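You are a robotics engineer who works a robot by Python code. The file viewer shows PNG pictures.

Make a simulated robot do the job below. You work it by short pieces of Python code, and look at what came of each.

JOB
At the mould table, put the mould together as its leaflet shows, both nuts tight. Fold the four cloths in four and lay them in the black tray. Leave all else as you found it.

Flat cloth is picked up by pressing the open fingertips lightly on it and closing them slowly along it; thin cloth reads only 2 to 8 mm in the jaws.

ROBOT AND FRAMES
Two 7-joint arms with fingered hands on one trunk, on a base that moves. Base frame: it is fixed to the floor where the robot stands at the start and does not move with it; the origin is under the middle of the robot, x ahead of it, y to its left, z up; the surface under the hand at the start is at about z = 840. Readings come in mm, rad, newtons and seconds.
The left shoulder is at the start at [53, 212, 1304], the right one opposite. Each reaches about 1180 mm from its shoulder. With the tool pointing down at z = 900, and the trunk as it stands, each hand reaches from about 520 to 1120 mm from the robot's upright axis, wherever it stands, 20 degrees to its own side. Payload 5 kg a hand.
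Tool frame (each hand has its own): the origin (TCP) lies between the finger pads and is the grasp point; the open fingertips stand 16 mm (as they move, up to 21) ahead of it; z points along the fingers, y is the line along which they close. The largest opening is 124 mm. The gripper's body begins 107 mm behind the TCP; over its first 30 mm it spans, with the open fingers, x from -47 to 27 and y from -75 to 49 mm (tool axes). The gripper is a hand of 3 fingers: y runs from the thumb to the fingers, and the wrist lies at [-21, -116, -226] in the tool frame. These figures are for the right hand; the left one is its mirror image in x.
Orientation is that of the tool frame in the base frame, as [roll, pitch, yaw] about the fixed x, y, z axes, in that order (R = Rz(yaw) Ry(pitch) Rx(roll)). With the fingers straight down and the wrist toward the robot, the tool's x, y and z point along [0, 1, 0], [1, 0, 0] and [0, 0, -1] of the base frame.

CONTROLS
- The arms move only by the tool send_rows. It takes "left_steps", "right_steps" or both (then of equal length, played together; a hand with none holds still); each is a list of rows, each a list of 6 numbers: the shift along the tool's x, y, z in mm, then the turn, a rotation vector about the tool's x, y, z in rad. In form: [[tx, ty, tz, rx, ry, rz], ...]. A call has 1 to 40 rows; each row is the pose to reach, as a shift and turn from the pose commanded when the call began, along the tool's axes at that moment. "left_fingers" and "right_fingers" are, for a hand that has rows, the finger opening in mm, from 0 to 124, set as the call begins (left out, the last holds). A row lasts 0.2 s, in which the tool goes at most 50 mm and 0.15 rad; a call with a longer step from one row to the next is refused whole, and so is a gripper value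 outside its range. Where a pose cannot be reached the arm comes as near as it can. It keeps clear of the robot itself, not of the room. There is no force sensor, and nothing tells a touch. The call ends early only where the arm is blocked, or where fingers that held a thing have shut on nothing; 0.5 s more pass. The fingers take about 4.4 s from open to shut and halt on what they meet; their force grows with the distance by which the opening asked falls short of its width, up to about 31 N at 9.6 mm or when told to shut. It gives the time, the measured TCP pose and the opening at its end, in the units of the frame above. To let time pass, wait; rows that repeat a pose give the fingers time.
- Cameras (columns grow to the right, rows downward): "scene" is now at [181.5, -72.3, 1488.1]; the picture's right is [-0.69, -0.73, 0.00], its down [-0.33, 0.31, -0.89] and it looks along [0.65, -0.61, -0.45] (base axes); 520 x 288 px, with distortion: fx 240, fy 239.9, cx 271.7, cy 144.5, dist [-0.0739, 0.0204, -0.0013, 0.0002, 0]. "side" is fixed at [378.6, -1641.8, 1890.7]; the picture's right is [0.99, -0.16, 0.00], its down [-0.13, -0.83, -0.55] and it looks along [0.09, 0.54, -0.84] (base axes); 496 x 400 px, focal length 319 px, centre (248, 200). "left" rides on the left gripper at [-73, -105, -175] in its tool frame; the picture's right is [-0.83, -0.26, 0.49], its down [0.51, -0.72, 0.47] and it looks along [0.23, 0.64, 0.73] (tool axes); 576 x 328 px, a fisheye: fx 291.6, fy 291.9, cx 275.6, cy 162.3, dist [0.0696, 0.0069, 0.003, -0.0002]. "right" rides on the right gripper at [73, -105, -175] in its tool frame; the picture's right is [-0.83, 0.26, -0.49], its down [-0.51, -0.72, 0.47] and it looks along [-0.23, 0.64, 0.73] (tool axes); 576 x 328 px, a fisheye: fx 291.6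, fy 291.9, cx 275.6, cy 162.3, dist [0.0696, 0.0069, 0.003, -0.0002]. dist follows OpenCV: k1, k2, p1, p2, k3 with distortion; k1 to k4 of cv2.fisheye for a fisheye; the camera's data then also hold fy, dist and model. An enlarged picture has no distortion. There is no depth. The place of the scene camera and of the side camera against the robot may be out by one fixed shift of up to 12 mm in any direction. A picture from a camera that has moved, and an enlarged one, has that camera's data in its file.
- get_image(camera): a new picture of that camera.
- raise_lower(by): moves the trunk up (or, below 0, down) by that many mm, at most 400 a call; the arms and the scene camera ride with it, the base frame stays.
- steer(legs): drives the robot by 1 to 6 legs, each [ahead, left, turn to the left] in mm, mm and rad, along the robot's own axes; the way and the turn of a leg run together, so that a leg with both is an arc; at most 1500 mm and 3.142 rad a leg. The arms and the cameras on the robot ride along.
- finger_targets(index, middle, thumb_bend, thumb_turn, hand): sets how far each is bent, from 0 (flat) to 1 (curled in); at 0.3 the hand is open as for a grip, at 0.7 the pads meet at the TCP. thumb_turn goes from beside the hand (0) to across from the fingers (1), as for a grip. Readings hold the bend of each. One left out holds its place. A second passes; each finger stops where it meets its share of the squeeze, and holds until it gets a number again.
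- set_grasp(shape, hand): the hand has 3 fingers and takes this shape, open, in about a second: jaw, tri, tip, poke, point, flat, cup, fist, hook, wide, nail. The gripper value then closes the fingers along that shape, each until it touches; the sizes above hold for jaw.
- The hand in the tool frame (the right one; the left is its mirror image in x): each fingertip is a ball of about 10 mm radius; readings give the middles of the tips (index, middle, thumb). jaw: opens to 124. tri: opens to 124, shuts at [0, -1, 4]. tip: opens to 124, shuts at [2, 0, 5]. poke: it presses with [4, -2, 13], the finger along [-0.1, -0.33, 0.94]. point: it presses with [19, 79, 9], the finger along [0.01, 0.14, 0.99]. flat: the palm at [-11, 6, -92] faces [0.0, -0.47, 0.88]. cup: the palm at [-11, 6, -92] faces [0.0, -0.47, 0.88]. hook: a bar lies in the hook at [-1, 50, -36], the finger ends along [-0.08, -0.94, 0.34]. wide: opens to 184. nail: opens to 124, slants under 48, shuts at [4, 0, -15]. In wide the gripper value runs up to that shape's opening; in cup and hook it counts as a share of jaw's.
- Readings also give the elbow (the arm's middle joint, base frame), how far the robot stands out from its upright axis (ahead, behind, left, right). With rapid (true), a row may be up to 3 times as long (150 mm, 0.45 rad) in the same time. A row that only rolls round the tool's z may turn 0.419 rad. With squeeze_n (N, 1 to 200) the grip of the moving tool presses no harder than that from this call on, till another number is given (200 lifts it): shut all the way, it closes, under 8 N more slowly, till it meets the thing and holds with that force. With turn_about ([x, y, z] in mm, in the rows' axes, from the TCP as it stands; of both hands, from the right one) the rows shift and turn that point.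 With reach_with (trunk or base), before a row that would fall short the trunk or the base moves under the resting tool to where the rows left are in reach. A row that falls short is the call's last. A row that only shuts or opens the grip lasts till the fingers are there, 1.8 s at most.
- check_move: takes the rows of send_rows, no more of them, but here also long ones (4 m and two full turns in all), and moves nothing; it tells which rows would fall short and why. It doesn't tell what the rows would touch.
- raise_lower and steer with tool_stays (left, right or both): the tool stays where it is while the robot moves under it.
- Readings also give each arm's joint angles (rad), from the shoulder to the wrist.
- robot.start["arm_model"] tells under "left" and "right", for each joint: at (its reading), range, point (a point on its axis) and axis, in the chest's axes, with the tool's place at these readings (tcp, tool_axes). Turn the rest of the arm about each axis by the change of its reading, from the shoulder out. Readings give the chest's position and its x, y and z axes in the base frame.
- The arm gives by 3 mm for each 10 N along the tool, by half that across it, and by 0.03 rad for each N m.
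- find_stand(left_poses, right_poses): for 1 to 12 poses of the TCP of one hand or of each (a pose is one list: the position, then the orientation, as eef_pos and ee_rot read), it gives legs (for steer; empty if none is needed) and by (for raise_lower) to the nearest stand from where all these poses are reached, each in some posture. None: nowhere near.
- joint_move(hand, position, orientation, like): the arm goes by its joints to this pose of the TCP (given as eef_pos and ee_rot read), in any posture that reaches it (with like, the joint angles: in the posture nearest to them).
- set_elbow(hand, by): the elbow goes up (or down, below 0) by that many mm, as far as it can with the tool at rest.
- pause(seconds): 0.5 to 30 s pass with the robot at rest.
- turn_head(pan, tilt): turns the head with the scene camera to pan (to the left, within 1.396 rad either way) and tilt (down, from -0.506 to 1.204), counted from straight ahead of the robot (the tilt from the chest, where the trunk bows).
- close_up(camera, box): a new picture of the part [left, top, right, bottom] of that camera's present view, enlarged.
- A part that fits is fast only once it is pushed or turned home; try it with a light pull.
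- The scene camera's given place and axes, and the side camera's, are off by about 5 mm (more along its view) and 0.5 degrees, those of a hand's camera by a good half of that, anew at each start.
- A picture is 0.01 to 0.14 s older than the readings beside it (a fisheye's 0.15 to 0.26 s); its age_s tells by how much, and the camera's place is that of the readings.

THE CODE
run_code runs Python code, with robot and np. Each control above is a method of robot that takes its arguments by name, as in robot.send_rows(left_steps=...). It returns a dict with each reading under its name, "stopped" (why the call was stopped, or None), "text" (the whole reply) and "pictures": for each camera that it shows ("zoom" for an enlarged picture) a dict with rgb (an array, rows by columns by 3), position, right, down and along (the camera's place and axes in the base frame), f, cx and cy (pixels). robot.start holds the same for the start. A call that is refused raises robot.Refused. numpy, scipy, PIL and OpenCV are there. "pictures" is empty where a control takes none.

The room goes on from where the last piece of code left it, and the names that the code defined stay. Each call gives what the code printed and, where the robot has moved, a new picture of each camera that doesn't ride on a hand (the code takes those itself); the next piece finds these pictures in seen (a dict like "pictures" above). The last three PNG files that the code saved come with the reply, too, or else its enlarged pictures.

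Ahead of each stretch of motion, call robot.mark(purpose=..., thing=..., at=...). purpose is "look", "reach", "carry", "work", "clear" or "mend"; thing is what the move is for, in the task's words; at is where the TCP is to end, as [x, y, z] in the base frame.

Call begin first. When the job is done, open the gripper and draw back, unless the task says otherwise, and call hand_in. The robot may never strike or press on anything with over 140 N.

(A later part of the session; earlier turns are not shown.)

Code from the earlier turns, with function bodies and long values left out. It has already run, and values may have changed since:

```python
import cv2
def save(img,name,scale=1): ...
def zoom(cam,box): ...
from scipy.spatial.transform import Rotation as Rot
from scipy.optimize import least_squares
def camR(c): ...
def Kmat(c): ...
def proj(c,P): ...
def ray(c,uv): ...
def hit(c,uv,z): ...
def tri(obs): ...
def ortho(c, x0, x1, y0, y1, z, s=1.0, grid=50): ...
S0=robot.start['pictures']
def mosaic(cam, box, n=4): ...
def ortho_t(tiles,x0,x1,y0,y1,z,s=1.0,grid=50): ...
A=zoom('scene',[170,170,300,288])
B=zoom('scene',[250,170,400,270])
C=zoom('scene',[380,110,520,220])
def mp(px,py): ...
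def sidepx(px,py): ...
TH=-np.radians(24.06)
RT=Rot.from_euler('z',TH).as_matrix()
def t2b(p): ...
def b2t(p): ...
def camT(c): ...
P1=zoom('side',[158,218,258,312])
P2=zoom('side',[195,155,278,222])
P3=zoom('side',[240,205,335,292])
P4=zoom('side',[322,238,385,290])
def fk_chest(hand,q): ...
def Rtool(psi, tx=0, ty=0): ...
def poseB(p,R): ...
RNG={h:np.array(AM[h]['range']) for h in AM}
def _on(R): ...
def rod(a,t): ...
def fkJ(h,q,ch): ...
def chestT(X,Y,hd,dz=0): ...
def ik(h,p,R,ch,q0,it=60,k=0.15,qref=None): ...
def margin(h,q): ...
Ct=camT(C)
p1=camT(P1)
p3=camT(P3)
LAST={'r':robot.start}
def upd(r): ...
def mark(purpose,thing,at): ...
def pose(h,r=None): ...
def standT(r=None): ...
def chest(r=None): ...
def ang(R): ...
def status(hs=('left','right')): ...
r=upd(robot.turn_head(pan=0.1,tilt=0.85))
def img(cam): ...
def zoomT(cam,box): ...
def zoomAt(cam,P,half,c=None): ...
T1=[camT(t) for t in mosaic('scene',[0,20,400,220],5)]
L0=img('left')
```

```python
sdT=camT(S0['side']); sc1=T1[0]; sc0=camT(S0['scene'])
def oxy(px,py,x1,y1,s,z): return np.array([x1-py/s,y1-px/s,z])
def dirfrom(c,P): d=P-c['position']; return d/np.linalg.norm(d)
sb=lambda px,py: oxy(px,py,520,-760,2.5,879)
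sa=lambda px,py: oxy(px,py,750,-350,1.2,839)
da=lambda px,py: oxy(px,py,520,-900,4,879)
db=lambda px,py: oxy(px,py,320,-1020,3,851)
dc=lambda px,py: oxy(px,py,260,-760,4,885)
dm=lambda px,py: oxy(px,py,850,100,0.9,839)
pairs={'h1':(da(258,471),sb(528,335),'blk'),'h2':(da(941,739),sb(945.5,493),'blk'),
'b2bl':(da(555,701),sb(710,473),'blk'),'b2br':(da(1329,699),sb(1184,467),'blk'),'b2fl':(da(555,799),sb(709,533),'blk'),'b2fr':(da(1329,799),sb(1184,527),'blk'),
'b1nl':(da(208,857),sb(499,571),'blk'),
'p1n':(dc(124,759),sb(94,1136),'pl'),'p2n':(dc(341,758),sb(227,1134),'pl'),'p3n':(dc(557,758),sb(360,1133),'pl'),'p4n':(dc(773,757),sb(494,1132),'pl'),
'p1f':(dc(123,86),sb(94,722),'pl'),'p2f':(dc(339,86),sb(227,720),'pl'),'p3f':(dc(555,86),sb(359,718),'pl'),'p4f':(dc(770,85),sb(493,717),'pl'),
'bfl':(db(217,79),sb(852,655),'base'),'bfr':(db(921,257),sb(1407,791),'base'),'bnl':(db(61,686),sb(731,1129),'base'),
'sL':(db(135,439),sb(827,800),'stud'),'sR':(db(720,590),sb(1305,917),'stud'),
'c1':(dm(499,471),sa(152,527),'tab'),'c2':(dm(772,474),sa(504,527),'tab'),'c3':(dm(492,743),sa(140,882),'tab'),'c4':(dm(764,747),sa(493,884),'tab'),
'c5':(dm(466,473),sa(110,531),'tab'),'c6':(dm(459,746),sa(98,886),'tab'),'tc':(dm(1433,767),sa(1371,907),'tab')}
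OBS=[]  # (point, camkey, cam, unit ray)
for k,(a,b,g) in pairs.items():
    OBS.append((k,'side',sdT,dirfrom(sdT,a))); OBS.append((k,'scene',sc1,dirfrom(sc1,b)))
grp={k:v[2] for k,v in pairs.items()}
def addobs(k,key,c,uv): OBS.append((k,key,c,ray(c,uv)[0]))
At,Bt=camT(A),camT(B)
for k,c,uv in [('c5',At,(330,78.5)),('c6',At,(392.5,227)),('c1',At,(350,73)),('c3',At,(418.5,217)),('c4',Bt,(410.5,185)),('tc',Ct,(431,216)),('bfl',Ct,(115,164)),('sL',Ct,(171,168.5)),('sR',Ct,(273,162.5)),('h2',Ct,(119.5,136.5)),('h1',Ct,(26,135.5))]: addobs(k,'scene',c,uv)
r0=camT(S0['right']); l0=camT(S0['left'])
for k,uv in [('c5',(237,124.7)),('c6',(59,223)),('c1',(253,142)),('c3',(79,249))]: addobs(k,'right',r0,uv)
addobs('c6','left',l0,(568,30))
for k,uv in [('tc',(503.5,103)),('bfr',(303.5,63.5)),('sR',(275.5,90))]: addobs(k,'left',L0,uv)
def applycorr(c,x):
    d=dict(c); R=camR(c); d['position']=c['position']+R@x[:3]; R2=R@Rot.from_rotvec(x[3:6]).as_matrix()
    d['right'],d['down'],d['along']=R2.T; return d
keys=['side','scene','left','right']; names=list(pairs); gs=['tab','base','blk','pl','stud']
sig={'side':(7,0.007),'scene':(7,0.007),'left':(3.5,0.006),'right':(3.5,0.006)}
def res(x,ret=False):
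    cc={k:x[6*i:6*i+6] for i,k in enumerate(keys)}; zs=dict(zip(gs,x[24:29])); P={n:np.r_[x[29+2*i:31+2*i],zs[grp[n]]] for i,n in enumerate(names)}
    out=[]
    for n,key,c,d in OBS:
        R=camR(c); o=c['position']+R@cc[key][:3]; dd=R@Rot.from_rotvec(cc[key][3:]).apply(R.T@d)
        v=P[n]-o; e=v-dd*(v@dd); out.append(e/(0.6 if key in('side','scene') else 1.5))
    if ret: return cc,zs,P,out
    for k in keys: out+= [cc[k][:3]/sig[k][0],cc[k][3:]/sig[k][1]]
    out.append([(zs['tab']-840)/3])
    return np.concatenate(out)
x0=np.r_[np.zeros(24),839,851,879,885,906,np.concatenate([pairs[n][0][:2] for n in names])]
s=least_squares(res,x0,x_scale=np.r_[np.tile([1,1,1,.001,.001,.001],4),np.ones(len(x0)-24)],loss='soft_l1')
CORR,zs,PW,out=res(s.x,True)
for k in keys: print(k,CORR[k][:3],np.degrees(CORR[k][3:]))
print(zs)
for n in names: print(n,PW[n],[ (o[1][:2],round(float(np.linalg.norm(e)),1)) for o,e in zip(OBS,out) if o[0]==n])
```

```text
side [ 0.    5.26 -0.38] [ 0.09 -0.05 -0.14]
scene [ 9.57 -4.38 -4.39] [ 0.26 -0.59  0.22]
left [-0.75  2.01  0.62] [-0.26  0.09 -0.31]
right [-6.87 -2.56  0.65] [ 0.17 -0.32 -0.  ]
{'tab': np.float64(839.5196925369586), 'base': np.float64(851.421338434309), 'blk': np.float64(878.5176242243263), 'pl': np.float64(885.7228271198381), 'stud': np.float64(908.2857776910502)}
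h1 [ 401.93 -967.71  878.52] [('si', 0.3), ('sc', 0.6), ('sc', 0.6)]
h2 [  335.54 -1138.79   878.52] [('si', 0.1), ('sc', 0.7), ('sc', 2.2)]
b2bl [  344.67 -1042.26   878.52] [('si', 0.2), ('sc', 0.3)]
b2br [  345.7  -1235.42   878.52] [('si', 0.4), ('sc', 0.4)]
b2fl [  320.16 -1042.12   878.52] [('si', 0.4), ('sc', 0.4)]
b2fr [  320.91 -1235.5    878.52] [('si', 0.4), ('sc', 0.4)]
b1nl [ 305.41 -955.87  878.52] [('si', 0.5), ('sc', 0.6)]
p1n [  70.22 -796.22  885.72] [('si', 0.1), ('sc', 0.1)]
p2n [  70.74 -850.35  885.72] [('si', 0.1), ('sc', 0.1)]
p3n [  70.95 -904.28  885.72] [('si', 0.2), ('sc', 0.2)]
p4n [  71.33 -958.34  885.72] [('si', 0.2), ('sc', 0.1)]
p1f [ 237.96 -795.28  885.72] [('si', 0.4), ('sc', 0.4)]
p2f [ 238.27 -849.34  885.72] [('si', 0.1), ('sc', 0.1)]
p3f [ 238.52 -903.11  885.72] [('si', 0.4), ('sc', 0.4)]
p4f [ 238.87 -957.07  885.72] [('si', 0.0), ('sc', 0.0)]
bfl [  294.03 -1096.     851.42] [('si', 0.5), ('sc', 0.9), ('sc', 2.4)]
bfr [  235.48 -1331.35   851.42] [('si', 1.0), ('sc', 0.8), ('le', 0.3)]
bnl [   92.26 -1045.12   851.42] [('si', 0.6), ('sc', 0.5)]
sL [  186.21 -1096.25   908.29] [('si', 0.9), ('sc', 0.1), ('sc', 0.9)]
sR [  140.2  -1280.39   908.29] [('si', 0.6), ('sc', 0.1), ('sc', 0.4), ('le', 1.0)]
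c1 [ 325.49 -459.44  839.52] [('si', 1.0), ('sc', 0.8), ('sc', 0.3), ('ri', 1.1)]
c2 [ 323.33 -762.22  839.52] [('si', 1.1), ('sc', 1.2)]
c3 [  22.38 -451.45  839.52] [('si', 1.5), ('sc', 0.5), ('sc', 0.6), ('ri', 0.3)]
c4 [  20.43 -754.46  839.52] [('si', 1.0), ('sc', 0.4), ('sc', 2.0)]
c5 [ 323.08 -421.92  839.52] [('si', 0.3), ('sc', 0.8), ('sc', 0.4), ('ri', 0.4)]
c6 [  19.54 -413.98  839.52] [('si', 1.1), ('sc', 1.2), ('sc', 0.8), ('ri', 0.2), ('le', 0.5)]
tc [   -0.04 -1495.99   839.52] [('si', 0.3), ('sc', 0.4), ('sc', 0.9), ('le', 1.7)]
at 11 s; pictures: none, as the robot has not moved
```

```python
from scipy.ndimage import map_coordinates, gaussian_filter
def box_edges(lo,hi,skip_bottom=False):
    E=[]
    for ax in range(3):
        o=[i for i in range(3) if i!=ax]
        for a in (0,1):
            for b in (0,1):
                p=np.zeros(3); p[o[0]]=(lo,hi)[a][o[0]]; p[o[1]]=(lo,hi)[b][o[1]]; q=p.copy(); p[ax]=lo[ax]; q[ax]=hi[ax]
                if skip_bottom and ax!=2 and p[2]==lo[2]: continue
                E.append((p,q))
    return E
def circ(c,r,n=16):
    a=np.linspace(0,2*np.pi,n+1); P=np.array(c)+np.c_[r*np.cos(a),r*np.sin(a),0*a]; return [(P[i],P[i+1]) for i in range(n)]
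DIM=dict(bl=193.,bw=25.,bh=40.,gw=13.,gp=52.,gd=5.,hr=4.7,pl=168.,pw=11.,ph=40.,Bx=208.,By=243.,Bh=12.,sp=95.,ri=105.5,rw=10.,rh=6.,rl=193.,sh=56.)
def geom(kind,D):
    V=lambda *a: np.array(a,float)
    if kind=='block': # origin: hole on top; x along; grooves face +y
        L=D['bl']/2; yb=-10; yf=D['bw']-10; yg=yf-D['gd']; H=-D['bh']
        xs=[-L]; 
        for g in (-1.5,-.5,.5,1.5): xs+=[g*D['gp']-D['gw']/2,g*D['gp']+D['gw']/2]
        xs.append(L)
        poly=[(-L,yb)]
        for i in range(0,10,2):
            if i>0: poly.append((xs[i],yg))
            poly+=[(xs[i],yf),(xs[i+1],yf)]
            if i<8: poly.append((xs[i+1],yg))
        poly.append((L,yb)); E=[]
        for i,p in enumerate(poly):
            q=poly[(i+1)%len(poly)]
            E+=[(V(*p,0),V(*q,0)),(V(*p,H),V(*q,H)),(V(*p,0),V(*p,H))]
        E+=circ((0,0,0),D['hr'])
        Bx=[(V(-L,yb,H),V(L,yg,0))]+[(V(xs[i],yg-1,H),V(xs[i+1],yf,0)) for i in range(0,10,2)]
        return E,Bx
    if kind=='plate': # origin top centre; x along
        lo,hi=V(-D['pl']/2,-D['pw']/2,-D['ph']),V(D['pl']/2,D['pw']/2,0); return box_edges(lo,hi),[(lo,hi)]
    if kind=='base': # origin top centre; studs at y=+-sp
        lo,hi=V(-D['Bx']/2,-D['By']/2,-D['Bh']),V(D['Bx']/2,D['By']/2,0); E=box_edges(lo,hi); Bx=[(lo,hi)]
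        for s in(1,-1):
            a,b=sorted([s*D['ri'],s*(D['ri']+D['rw'])]); l,h=V(-D['rl']/2,a,0),V(D['rl']/2,b,D['rh']); E+=box_edges(l,h,True); Bx.append((l,h))
        return E,Bx
    if kind=='nut':
        return circ((0,0,0),15,24)+circ((0,0,0),4.2),[]
def Rm(p): return Rot.from_euler('ZYX',[p[3],p[4],p[5]],degrees=True).as_matrix()   # pose: x,y,z,yaw,pitch,roll
OBJ={'base':['base',np.array([163.3,-1188.3,851.5,-14.1,0,0])],
'b1':['block',np.array([401.9,-967.7,879.3,178.4,0,0])],'b2':['block',np.array([335.5,-1138.8,879.3,90.2,0,0])]}
for i in range(4): OBJ[f'p{i+1}']=['plate',np.array([154.3+.3*i,-801.3-54*i,885.7,0.3,0,0])]
def visible(P,o,objs,D):
    vis=np.ones(len(P),bool)
    for n,(k,p) in objs.items():
        R=Rm(p); a=(P-p[:3])@R; b=(o-p[:3])@R; d=b-a; d[np.abs(d)<1e-9]=1e-9
        for lo,hi in geom(k,D)[1]:
            t1=(lo+.15-a)/d; t2=(hi-.15-a)/d; tn=np.minimum(t1,t2).max(1); tf=np.maximum(t1,t2).min(1)
            vis&=~((tn<tf)&(tf>0)&(tn<1))
    return vis
def cc_(c,key,CO=None): return applycorr(c,(CO or CORR)[key])
def draw(c,objs,names=None,scale=2,D=None,pts=None):
    D=D or DIM; im=cv2.resize(np.ascontiguousarray(c['rgb']),None,fx=scale,fy=scale,interpolation=cv2.INTER_CUBIC)
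    for n in (names if names is not None else objs):
        k,p=objs[n]; R=Rm(p); P=np.vstack([np.linspace(a,b,max(2,int(np.linalg.norm(a-b)/1.5))) for a,b in geom(k,D)[0]])@R.T+p[:3]
        if k=='base': P=np.vstack([P]+[np.array([a for a,b in circ((0,s*D['sp'],z),r)])@R.T+p[:3] for s in(1,-1) for z,r in((0,4),(D['sh'],3))])
        P=P[visible(P,c['position'],objs,D)]
        for u,v in (proj(c,P)+.5)*scale-.5:
            if 0<=u<im.shape[1]-1 and 0<=v<im.shape[0]-1: im[int(round(v)),int(round(u))]=(255,0,0) if k!='base' else (0,255,0)
    for P in (pts or []):
        u,v=(proj(c,np.array(P,float))+.5)*scale-.5; cv2.drawMarker(im,(int(round(u)),int(round(v))),(0,255,255),cv2.MARKER_CROSS,12,1)
    return im
def measure(c,objs,names,D,wmm,thr=4):
    if '_f' not in c: c['_f']=gaussian_filter(c['rgb'].astype(np.float32),(0.7,0.7,0))
    F=c['_f']; H,W=F.shape[:2]; M=[]
    for n in names:
        k,p=objs[n]; R=Rm(p); E=geom(k,D)[0]; ei=[];ts=[]
        for i,(a,b) in enumerate(E):
            l=np.linalg.norm(b-a); m=max(1,int(l/3)); ei+=[i]*m; ts+=list((np.arange(m)+.5)/m)
        ei=np.array(ei);ts=np.array(ts); EA=np.array(E); Pl=EA[ei,0]+(EA[ei,1]-EA[ei,0])*ts[:,None]; Dl=EA[ei,1]-EA[ei,0]; Dl/=np.linalg.norm(Dl,axis=1)[:,None]
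        P=Pl@R.T+p[:3]; uv=proj(c,P); tv=proj(c,P+Dl@R.T*.5)-uv; tl=np.linalg.norm(tv,axis=1); tv/=np.maximum(tl,1e-9)[:,None]; nv=np.c_[-tv[:,1],tv[:,0]]
        ppm=c['f']/np.linalg.norm(P-c['position'],axis=1); w=max(2.0,wmm*np.median(ppm))
        ok=visible(P,c['position'],objs,D)&(uv[:,0]>w+3)&(uv[:,0]<W-w-4)&(uv[:,1]>w+3)&(uv[:,1]<H-w-4)&(tl*2>0.25*ppm)
        if ok.sum()==0: continue
        ei,ts,uv,tv,nv,ppm=ei[ok],ts[ok],uv[ok],tv[ok],nv[ok],ppm[ok]
        off=np.arange(-w-1,w+1.01,.25); S=0
        for tt in(-1,0,1):
            Q=uv[:,None]+nv[:,None]*off[None,:,None]+tv[:,None]*tt
            S=S+np.stack([map_coordinates(F[...,ch],[Q[...,1],Q[...,0]],order=1,mode='nearest') for ch in range(3)],-1)/3
        G=np.linalg.norm(S[:,8:]-S[:,:-8],axis=2)/2; o=off[4:-4]
        j=(np.sqrt(G)*np.exp(-.5*(o/w)**2)*np.c_[np.zeros(len(G)),(G[:,1:-1]>=G[:,2:])&(G[:,1:-1]>=G[:,:-2]),np.zeros(len(G))]).argmax(1)
        g=G[np.arange(len(j)),j]; good=(g>thr)&(j>0)&(j<len(o)-1)
        M.append((n,ei[good],ts[good],(uv+nv*o[j][:,None])[good],nv[good],ppm[good]))
    return M
def fit(views,objs,free,freecam=(),freedim=(),names=None,wins=(3,2,1.2,1),D=None,CO=None,camsig=(2,0.003),verbose=True):
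    # views: list of (camkey, raw picture); free: {name:[indices]}
    objs={k:[v[0],v[1].copy()] for k,v in objs.items()}; D=dict(D or DIM); CO={k:v.copy() for k,v in (CO or CORR).items()}; CO0={k:v.copy() for k,v in CO.items()}
    names=names or list(objs)
    def pack(): return np.r_[[objs[n][1][i] for n in free for i in free[n]],[CO[k][i]*(1 if i<3 else 1000) for k in freecam for i in range(6)],[D[d] for d in freedim]]
    def unpack(x):
        j=0
        for n in free:
            for i in free[n]: objs[n][1][i]=x[j]; j+=1
        for k in freecam:
            for i in range(6): CO[k][i]=x[j]/(1 if i<3 else 1000); j+=1
        for d in freedim: D[d]=x[j]; j+=1
    for _,c in views:
        if '_f' not in c: c['_f']=gaussian_filter(c['rgb'].astype(np.float32),(0.7,0.7,0))
    for w in wins:
        MM=[measure(applycorr(c,CO[key]),objs,names,D,w) for key,c in views]
        def rs(x):
            unpack(x); out=[]; GE={k:np.array(geom(k,D)[0]) for k in set(objs[n][0] for n in names)}
            for (key,c),M in zip(views,MM):
                cc=applycorr(c,CO[key])
                for n,ei,ts,uv,nv,ppm in M:
                    k,p=objs[n]; EA=GE[k]; P=(EA[ei,0]+(EA[ei,1]-EA[ei,0])*ts[:,None])@Rm(p).T+p[:3]
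                    out.append(((proj(cc,P)-uv)*nv).sum(1)/ppm)
            for k in freecam: out.append((CO[k]-CO0[k])/np.r_[[camsig[0]]*3,[camsig[1]]*3]*.5)
            return np.concatenate(out)
        s=least_squares(rs,pack(),loss='cauchy',f_scale=max(.3,w/4),max_nfev=15); r=rs(s.x)
    if verbose: print('n',len(r),'median',np.median(np.abs(r)).round(2),'inl',(np.abs(r)<.5).mean().round(2))
    return objs,CO,D
def views_at(pts,cams=('side','scene'),half={'side':42,'scene':44,'left':100,'right':100}):
    V=[]
    for cam in cams:
        c=cc_(img(cam),cam)
        for P in pts: V.append((cam,zoomAt(cam,P,half[cam],c)))
    return V
VS=views_at([[160,-1190,851],[150,-880,870],[380,-1060,870]])
fr={n:[0,1,2,3] for n in OBJ}
OBJ1,CO1,D1=fit(VS,OBJ,fr,freecam=['scene'],freedim=['bl','bw','bh','gw','gp','hr','pl','pw','ph','Bx','By','ri','rw','rh','rl'],wins=(2,1.5,1))
for n in OBJ1: print(n,OBJ1[n][1])
print({k:round(v,2) for k,v in D1.items()}); print(CO1['scene'][:3],np.degrees(CO1['scene'][3:]))
ims=[draw(cc_(c,k,CO1),OBJ1,D=D1) for k,c in VS]
save(np.hstack(ims[0:2]),'a.png'); save(np.vstack(ims[3:6]),'b.png'); save(ims[2],'c.png')
```

```text
n 3832 median 0.14 inl 0.92
base [  162.84 -1187.44   850.88   -14.22     0.       0.  ]
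b1 [ 402.   -966.85  876.82  178.73    0.      0.  ]
b2 [  335.44 -1137.98   876.66    90.09     0.       0.  ]
p1 [ 154.2  -800.16  884.39    0.33    0.      0.  ]
p2 [ 154.33 -854.45  884.71    0.36    0.      0.  ]
p3 [ 154.66 -908.5   884.69    0.37    0.      0.  ]
p4 [ 155.02 -962.58  884.66    0.37    0.      0.  ]
{'bl': np.float64(193.51), 'bw': np.float64(25.01), 'bh': np.float64(39.49), 'gw': np.float64(13.04), 'gp': np.float64(51.98), 'gd': 5.0, 'hr': np.float64(4.8), 'pl': np.float64(167.45), 'pw': np.float64(11.26), 'ph': np.float64(41.09), 'Bx': np.float64(208.71), 'By': np.float64(243.22), 'Bh': 12.0, 'sp': 95.0, 'ri': np.float64(105.69), 'rw': np.float64(9.5), 'rh': np.float64(7.27), 'rl': np.float64(189.78), 'sh': 56.0}
[10.28 -3.45 -4.02] [ 0.24 -0.68  0.32]
at 11 s; pictures: a.png, b.png, c.png
```

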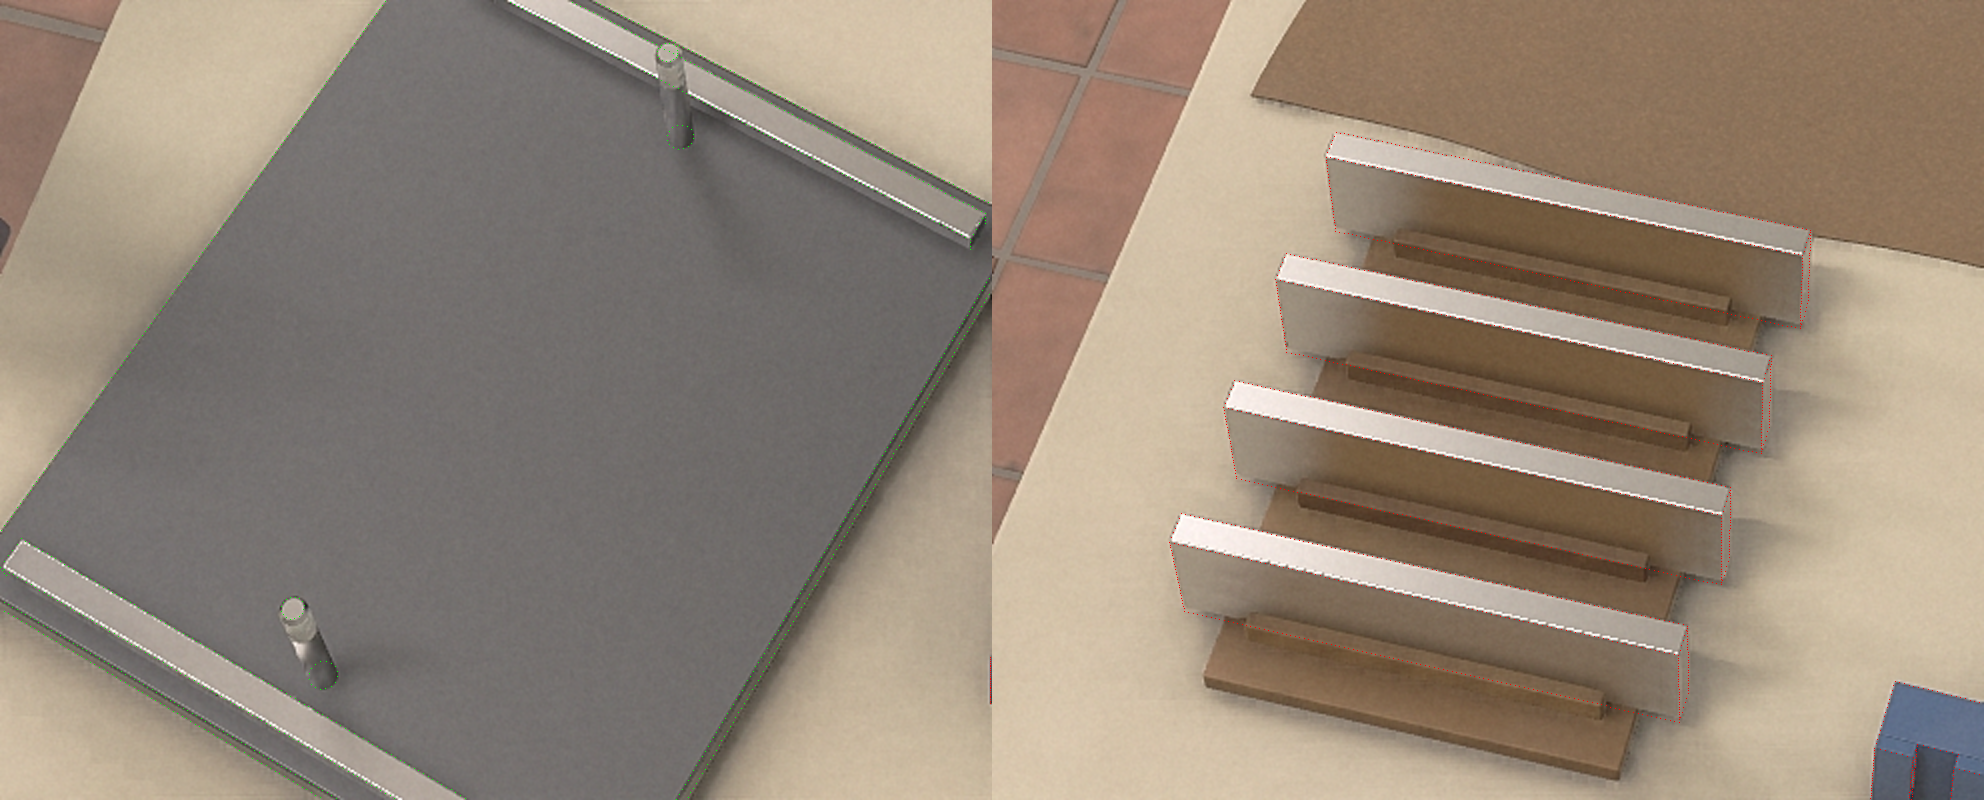

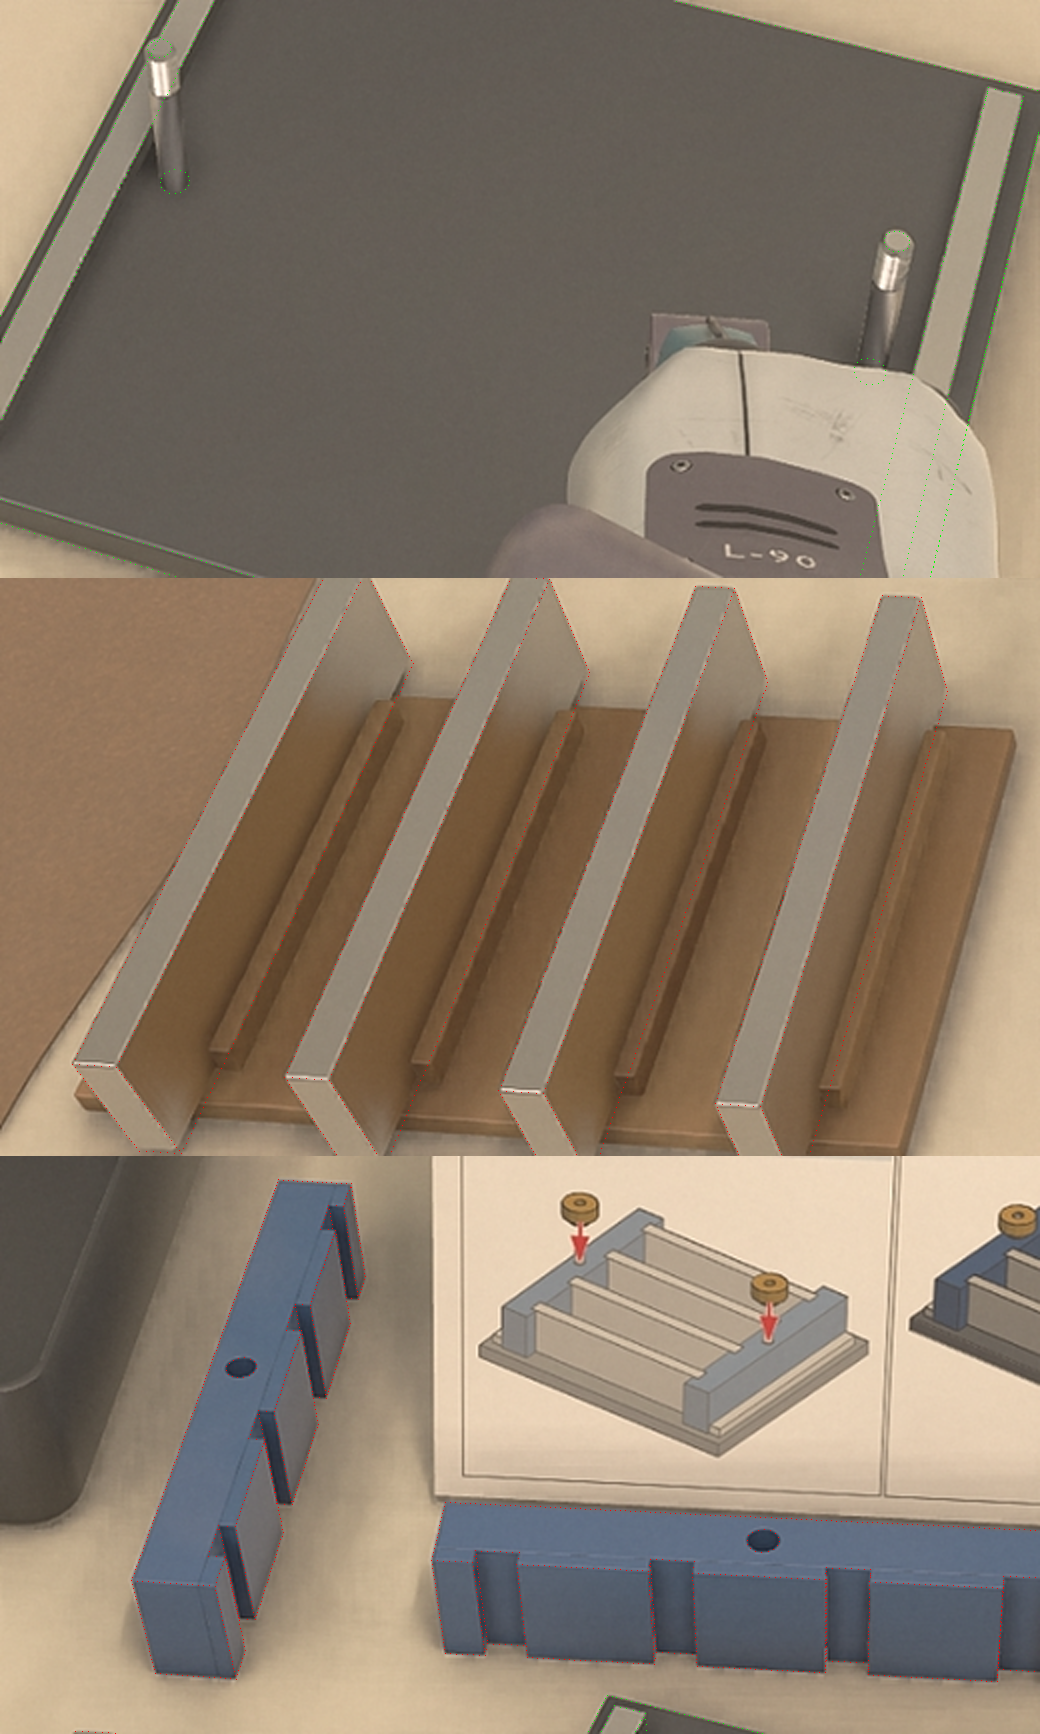

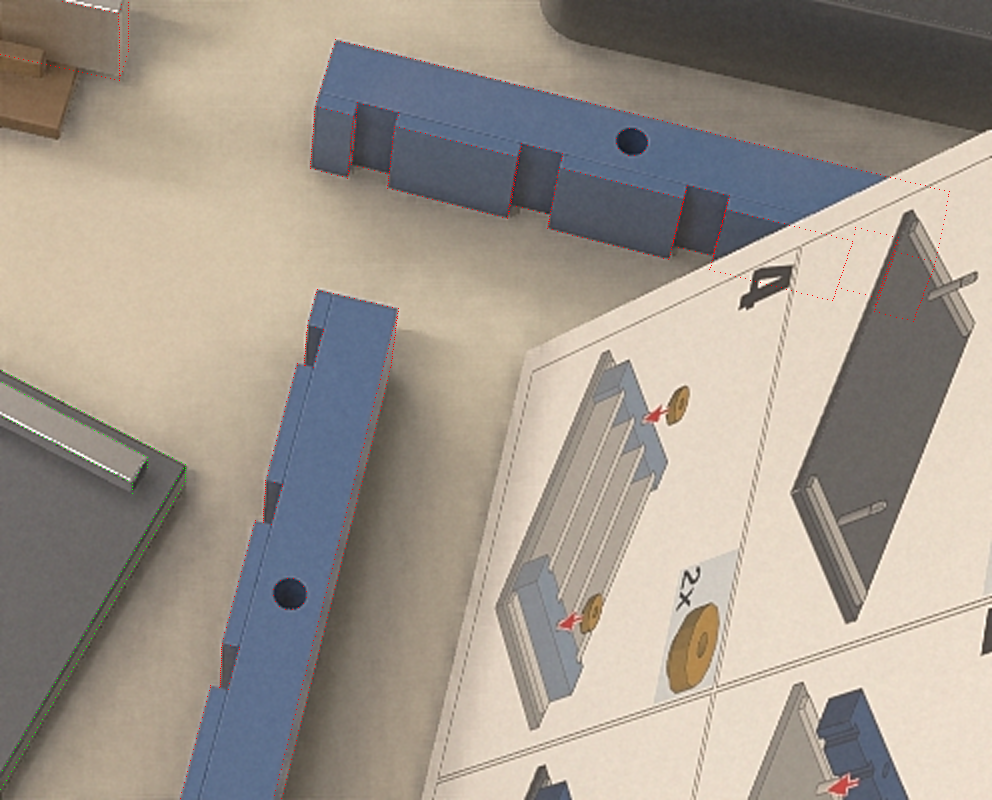

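```python
OBJ,CORR,DIM=OBJ1,CO1,D1
DIM.update(bl=193.5,bw=25.,bh=39.7,pw=11.2,ph=40.5,pl=167.5)
a=cc_(zoomAt('side',[480,-850,880],60),'side'); b=cc_(zoomAt('scene',[480,-850,880],60),'scene')
save(np.hstack([ortho(a,330,650,-1060,-760,905,2.5,20),ortho(b,330,650,-1060,-760,905,2.5,20)]),'a.png')
a=cc_(zoomAt('side',[536,-1230,1000],110),'side'); b=cc_(zoomAt('scene',[536,-1230,1000],110),'scene')
save(np.vstack([ortho(a,400,700,-1500,-960,1100,2,20),ortho(b,400,700,-1500,-960,1100,2,20)]),'b.png')
c=zoomAt('side',pose('left')[0]+[-30,0,80],55); save(c['rgb'],'c.png',2)
```

```text
at 11 s; pictures: a.png, b.png, c.png
```

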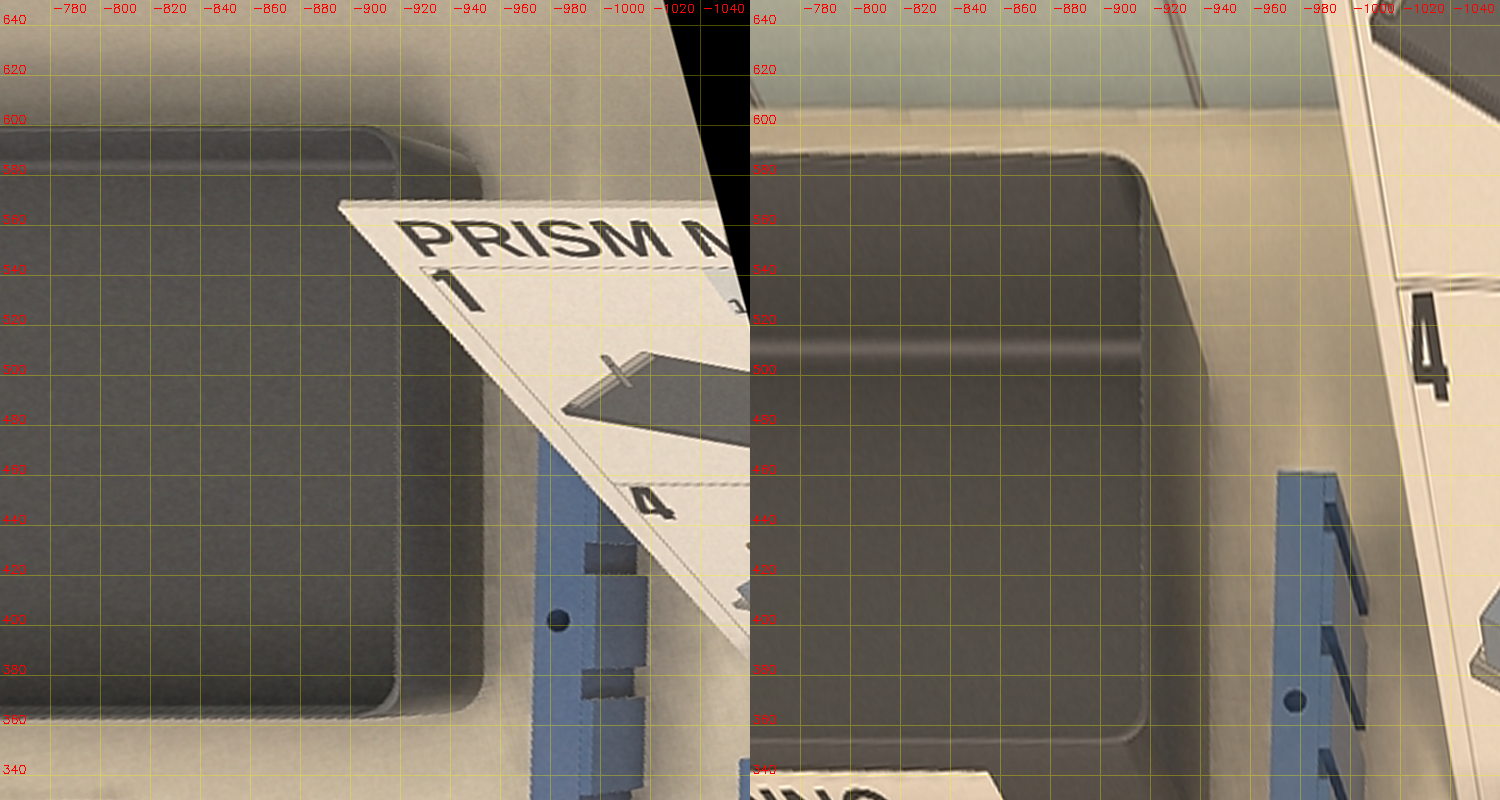

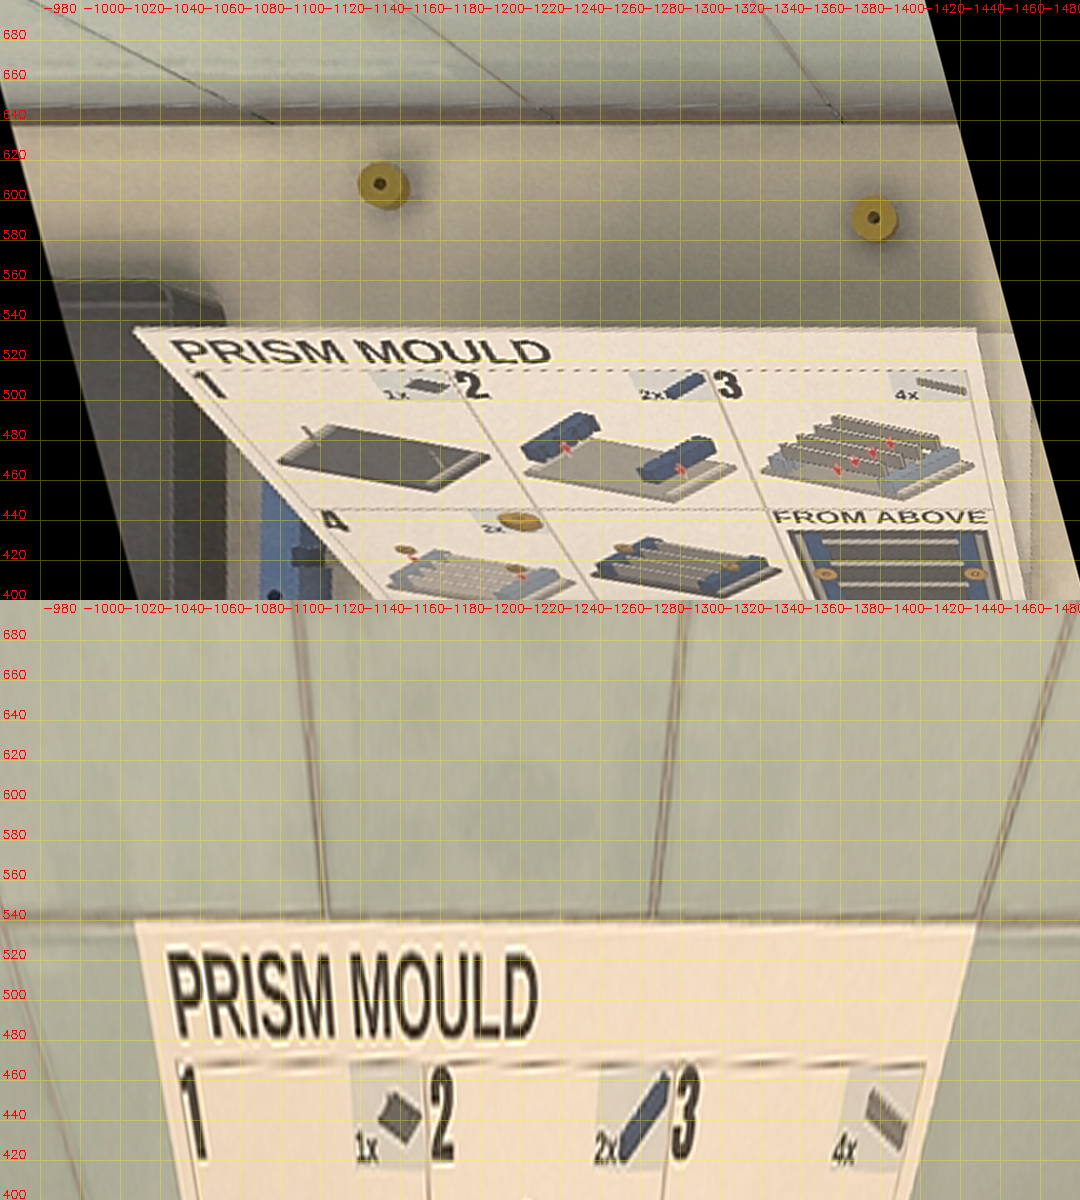

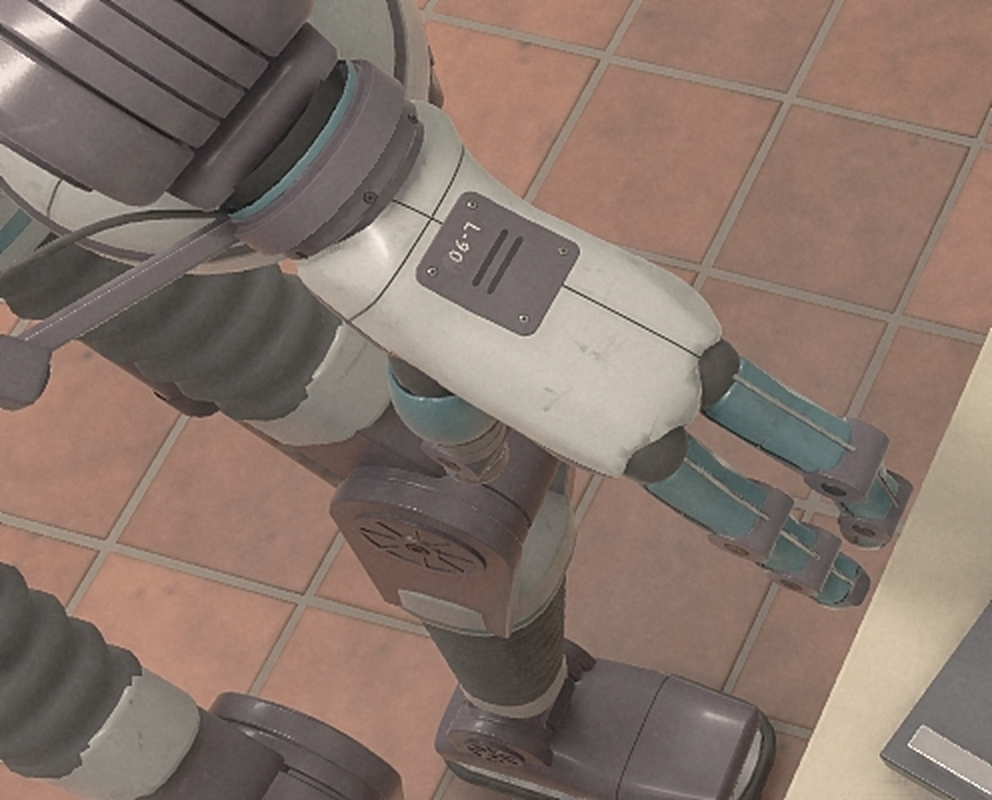

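```python
from scipy.spatial.transform import Slerp
CMD={}
def sync(hs=('left','right')):
    for h in hs: CMD[h]=pose(h)
sync()
def dense(start,wps,blend=25.):
    # polyline with rounded corners; returns arrays P, quats by parameter
    pts=[start]+[(np.array(p,float),R) for p,R in wps]; Ps=[];Rs=[];Us=[]
    n=len(pts)-1
    seg=[max(np.linalg.norm(pts[i+1][0]-pts[i][0]),333*np.linalg.norm(Rot.from_matrix(pts[i][1].T@pts[i+1][1]).as_rotvec()),1e-3) for i in range(n)]
    return pts,np.array(seg)
def sample_path(pts,seg,s,blend):
    # s: arc parameter array; corner rounding by moving average
    cum=np.r_[0,np.cumsum(seg)]; L=cum[-1]; sl=Slerp(cum,Rot.from_matrix([R for p,R in pts])); PP=np.array([p for p,R in pts]); out=[]
    for si in s:
        b=min(blend,si,L-si); ss=np.clip(si+np.linspace(-b,b,9),0,L)
        p=np.stack([np.interp(ss,cum,PP[:,k]) for k in range(3)],1).mean(0)
        out.append((p,sl(ss).mean().as_matrix()))
    return out
def profile(L,vmax,vend=None,acc=None,v0=None):
    acc=acc or vmax/2.5; vend=vend or acc; v0=v0 or acc
    for n in range(1,400):
        i=np.arange(n); v=np.minimum(vmax,np.minimum(v0+acc*i,vend+acc*(n-1-i)))
        if v.sum()>=L-1e-9: return np.cumsum(v)*L/v.sum()
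def plan(wp,v=45,blend=30,vend=None,acc=None):
    # wp: {hand:[(p,R),...]} same number of waypoints for both hands
    D={h:dense(CMD[h],w) for h,w in wp.items()}; seg=np.max([D[h][1] for h in D],0)
    s=profile(seg.sum(),v,vend,acc)
    return {h:sample_path(D[h][0],seg,s,blend) for h in D}
def torows(h,poses):
    p0,R0=CMD[h]; rows=[]; prev=np.zeros(3)
    for p,R in poses:
        rv=Rot.from_matrix(R0.T@R).as_rotvec(); a=np.linalg.norm(rv)
        if a>1e-6:
            alt=rv*(1-2*np.pi/a)
            if np.linalg.norm(alt-prev)<np.linalg.norm(rv-prev): rv=alt
        prev=rv; rows.append([float(x) for x in np.r_[R0.T@(p-p0),rv]])
    return rows
def play(P,fingers=None,hold=0,**kw):
    P={h:list(v)+[v[-1]]*hold for h,v in P.items()}; n=len(next(iter(P.values()))); i=0
    while i<n:
        j=min(n,i+40); a={h+'_steps':torows(h,P[h][i:j]) for h in P}
        if fingers and i==0:
            for h,f in fingers.items(): a[h+'_fingers']=float(f)
        r=upd(robot.send_rows(**a,**kw))
        if r.get('stopped'):
            print(r['text'][:600]); sync(list(P)); return r
        for h in P: CMD[h]=P[h][j-1]
        i=j
    return r
def check(P):
    n=len(next(iter(P.values()))); idx=np.unique(np.linspace(0,n-1,min(n,40)).round().astype(int))
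    r=robot.check_move(**{h+'_steps':torows(h,[P[h][i] for i in idx]) for h in P}); return r
def go(h,wps,f=None,v=45,blend=30,hold=0,vend=None,acc=None,**kw):
    return play(plan({h:wps},v,blend,vend,acc),None if f is None else {h:f},hold,**kw)
def simpath(h,poses,k=0.0):
    q=np.array(LAST['r'][h+'_joint angles']); ch=chest(); out=[]
    for p,R in poses:
        q,e,P=ik(h,p,R,ch,q,it=12,k=k); out.append((q,e,P))
    return out
P=plan({'left':[([60,-1150,1010],Rtool(-25)),([370,-969,985],Rtool(-91.3)),([398,-969.4,930],Rtool(-91.3))]})
r=check(P); print(r['text'], r.keys())
for k in(0,0.1):
  for q,e,Pj in simpath('left',P['left'],k)[::3]: print(q,round(e,1),Pj[3].round())
```

```text
left hand would fall short: row 5, 6, 7, 8, 9, 10, 11, 12, 13, 14, 15 (row 5: joint 2, 6 at its end (1 is at the shoulder); short by 41.0 mm and 0.14 rad; another posture of the arm reaches the last pose; with reach_with the robot looks for a place from which the rows are in reach)
left fingertips at the last pose, as now bent (base frame): [[575.0, -1167.0, 927.0], [597.0, -1178.0, 926.0], [644.0, -1042.0, 929.0]] dict_keys(['stopped', 'text', 'left hand would fall short', 'left fingertips at the last pose, as now bent (base frame)', 'pictures'])
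[ 0.41 -0.07 -0.68  2.5  -0.43 -2.    0.33] 0.3 [ -352. -1041.   830.]
[ 0.61 -0.02 -0.28  2.45  0.12 -2.   -0.01] 26.1 [ -252. -1008.   849.]
[ 0.77  0.11 -0.07  2.14  0.6  -1.96 -0.35] 0.0 [-176. -938.  883.]
[ 0.98  0.22 -0.03  1.71  0.88 -1.92 -0.78] 0.0 [ -99. -886.  945.]
[ 1.25  0.29 -0.13  1.14  1.   -1.92 -1.29] 0.0 [ -19. -862. 1041.]
[ 0.38 -0.1  -0.67  2.5  -0.46 -1.98  0.28] 0.2 [ -365. -1056.   831.]
[ 0.62  0.02 -0.3   2.45  0.16 -2.    0.04] 22.6 [-246. -989.  850.]
[ 0.82  0.39 -0.26  2.14  0.81 -1.76 -0.1 ] 0.0 [-169. -815.  920.]
[ 1.07  0.58 -0.43  1.71  1.25 -1.57 -0.58] 0.0 [-106. -738. 1017.]
[ 1.37  0.55 -0.66  1.14  1.49 -1.62 -1.19] 0.0 [ -27. -759. 1104.]
at 11 s; pictures: scene, side
```

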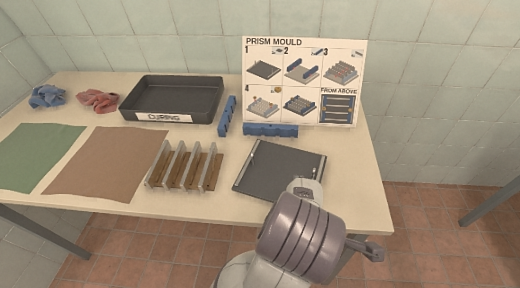

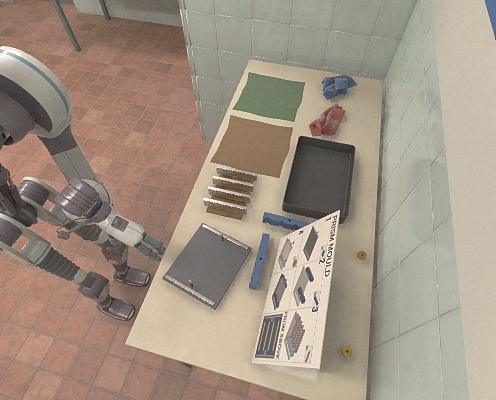

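```python
def ik_elb(h,p,R,ch,q0,zel,it=120):
    # IK with elbow height as the redundancy target
    q=np.array(q0,float); lo,hi=RNG[h].T
    for i in range(it):
        x,Rx,P,J=fkJ(h,q,ch); e=np.r_[(p-x)/300,Rot.from_matrix(R@Rx.T).as_rotvec()]; n=np.linalg.norm(e)
        if n>.3: e*=.3/n
        Jp=J.T@np.linalg.inv(J@J.T+1e-4*np.eye(6)); N=np.eye(7)-Jp@J
        je=np.zeros(7); je[:3]=np.cross(J[3:,:3].T,P[3]-P[:3])[:,2]/300; g=N@je
        q=np.clip(q+Jp@e+g*np.clip((zel-P[3,2])/300/(g@g+.02),-.2,.2)*(i<it-6),lo+.01,hi-.01)
    x,Rx,P,J=fkJ(h,q,ch)
    return q,np.linalg.norm(p-x)+300*np.linalg.norm(Rot.from_matrix(R@Rx.T).as_rotvec()),P
def jsim(h,q1,n=8):
    q0=np.array(LAST['r'][h+'_joint angles'])
    for t in np.linspace(0,1,n):
        x,R,P,J=fkJ(h,q0+(q1-q0)*t,chest()); tips=[x+R@np.array(a) for a in LAST['r'][h+'_fingertips']]
        print(x.round(),ang(R).round(),'tipz',round(min(a[2] for a in tips)),'elb',P[3].round(),'wr',P[5].round())
q1,e,Pj=ik_elb('left',np.array([340,-969,1010.]),Rtool(-91.3),chest(),[1.4,.6,-1,1.2,1.6,-1.3,-1.2],1260)
print(q1,e); jsim('left',q1)
```

```text
[ 1.8   0.8  -1.5   1.29  2.09 -1.25 -1.2 ] 3.674336078198369e-13
[  -43. -1245.   954.] [-1. -0.  0.] tipz 949 elb [ -365. -1045.   830.] wr [ -159. -1223.  1179.]
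[   -9. -1308.   919.] [-35.   2.  12.] tipz 910 elb [-271. -990.  842.] wr [ -111. -1268.  1149.]
[   21. -1322.   869.] [-61.  13.  17.] tipz 847 elb [-184. -934.  880.] wr [  -50. -1287.  1111.]
[   63. -1288.   826.] [-88.  24.  11.] tipz 793 elb [-110. -878.  938.] wr [   30. -1274.  1078.]
[  118. -1222.   811.] [-99.  27.   2.] tipz 775 elb [ -56. -823. 1012.] wr [  128. -1223.  1066.]
[  184. -1141.   836.] [-102.   23.   -4.] tipz 802 elb [ -26. -770. 1096.] wr [  229. -1133.  1086.]
[  259. -1059.   902.] [-99.  13.  -6.] tipz 879 elb [ -20. -720. 1181.] wr [  315. -1007.  1145.]
[ 340. -969. 1010.] [-91.   0.   0.] tipz 1005 elb [ -39. -672. 1260.] wr [ 364. -854. 1235.]
at 11 s; pictures: none, as the robot has not moved
```

```python
q=np.array(LAST['r']['left_joint angles']); p,R=pose('left')
for z in (900,1000,1100,1200,1300):
    q,e,Pj=ik_elb('left',p,R,chest(),q,z); print(q,round(e,1),Pj[3].round())
mark('reach','first end block',[398,-969,930])
r=upd(robot.set_elbow(hand='left',by=330)); status(['left']); sync()
P=plan({'left':[([60,-1150,1010],Rtool(-25)),([370,-969,985],Rtool(-91.3)),([398,-969.4,930],Rtool(-91.3))]})
r=check(P); print(r['text'])
for q,e,Pj in simpath('left',P['left'],0)[::3]: print(q,round(e,1),Pj[3].round())
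```

```text
[ 0.11 -0.39 -0.61  2.49 -0.73 -1.73 -0.01] 13.0 [ -485. -1184.   876.]
[ 0.11 -0.39 -0.61  2.49 -0.73 -1.73 -0.01] 14.4 [ -486. -1184.   876.]
[ 0.11 -0.39 -0.61  2.49 -0.73 -1.73 -0.01] 14.4 [ -486. -1184.   876.]
[ 0.11 -0.39 -0.61  2.49 -0.73 -1.73 -0.01] 14.4 [ -486. -1184.   876.]
[ 0.11 -0.39 -0.61  2.49 -0.73 -1.73 -0.01] 14.4 [ -486. -1184.   876.]
t 11.7 stand [ -457.52 -1195.82    -1.26] chest [ -424.15 -1196.25  1311.1 ]
left [  -43.88 -1245.39   953.7 ] [-1.31  0.02  0.4 ] open 123.6 jaw q [ 0.24 -0.24 -0.67  2.5  -0.63 -1.87  0.17] elb [ -430. -1119.   845.]
left hand would fall short: row 5, 6, 7, 8, 9, 10, 11, 12, 13, 14, 15 (row 5: joint 2, 6 at its end (1 is at the shoulder); short by 41.0 mm and 0.14 rad; another posture of the arm reaches the last pose; with reach_with the robot looks for a place from which the rows are in reach)
left fingertips at the last pose, as now bent (base frame): [[576.0, -1166.0, 928.0], [598.0, -1177.0, 927.0], [645.0, -1041.0, 930.0]]
[ 0.28 -0.24 -0.61  2.5  -0.56 -1.89  0.11] 0.8 [ -412. -1118.   843.]
[ 0.56 -0.23 -0.18  2.45 -0.06 -2.   -0.27] 30.6 [ -279. -1104.   856.]
[ 0.77  0.01 -0.    2.14  0.51 -2.   -0.44] 8.4 [-178. -984.  880.]
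[ 0.98  0.14  0.04  1.71  0.79 -1.99 -0.84] 0.0 [ -96. -921.  940.]
[ 1.24  0.24 -0.05  1.14  0.91 -1.96 -1.32] 0.0 [ -17. -881. 1036.]
at 12 s; pictures: scene, side
```

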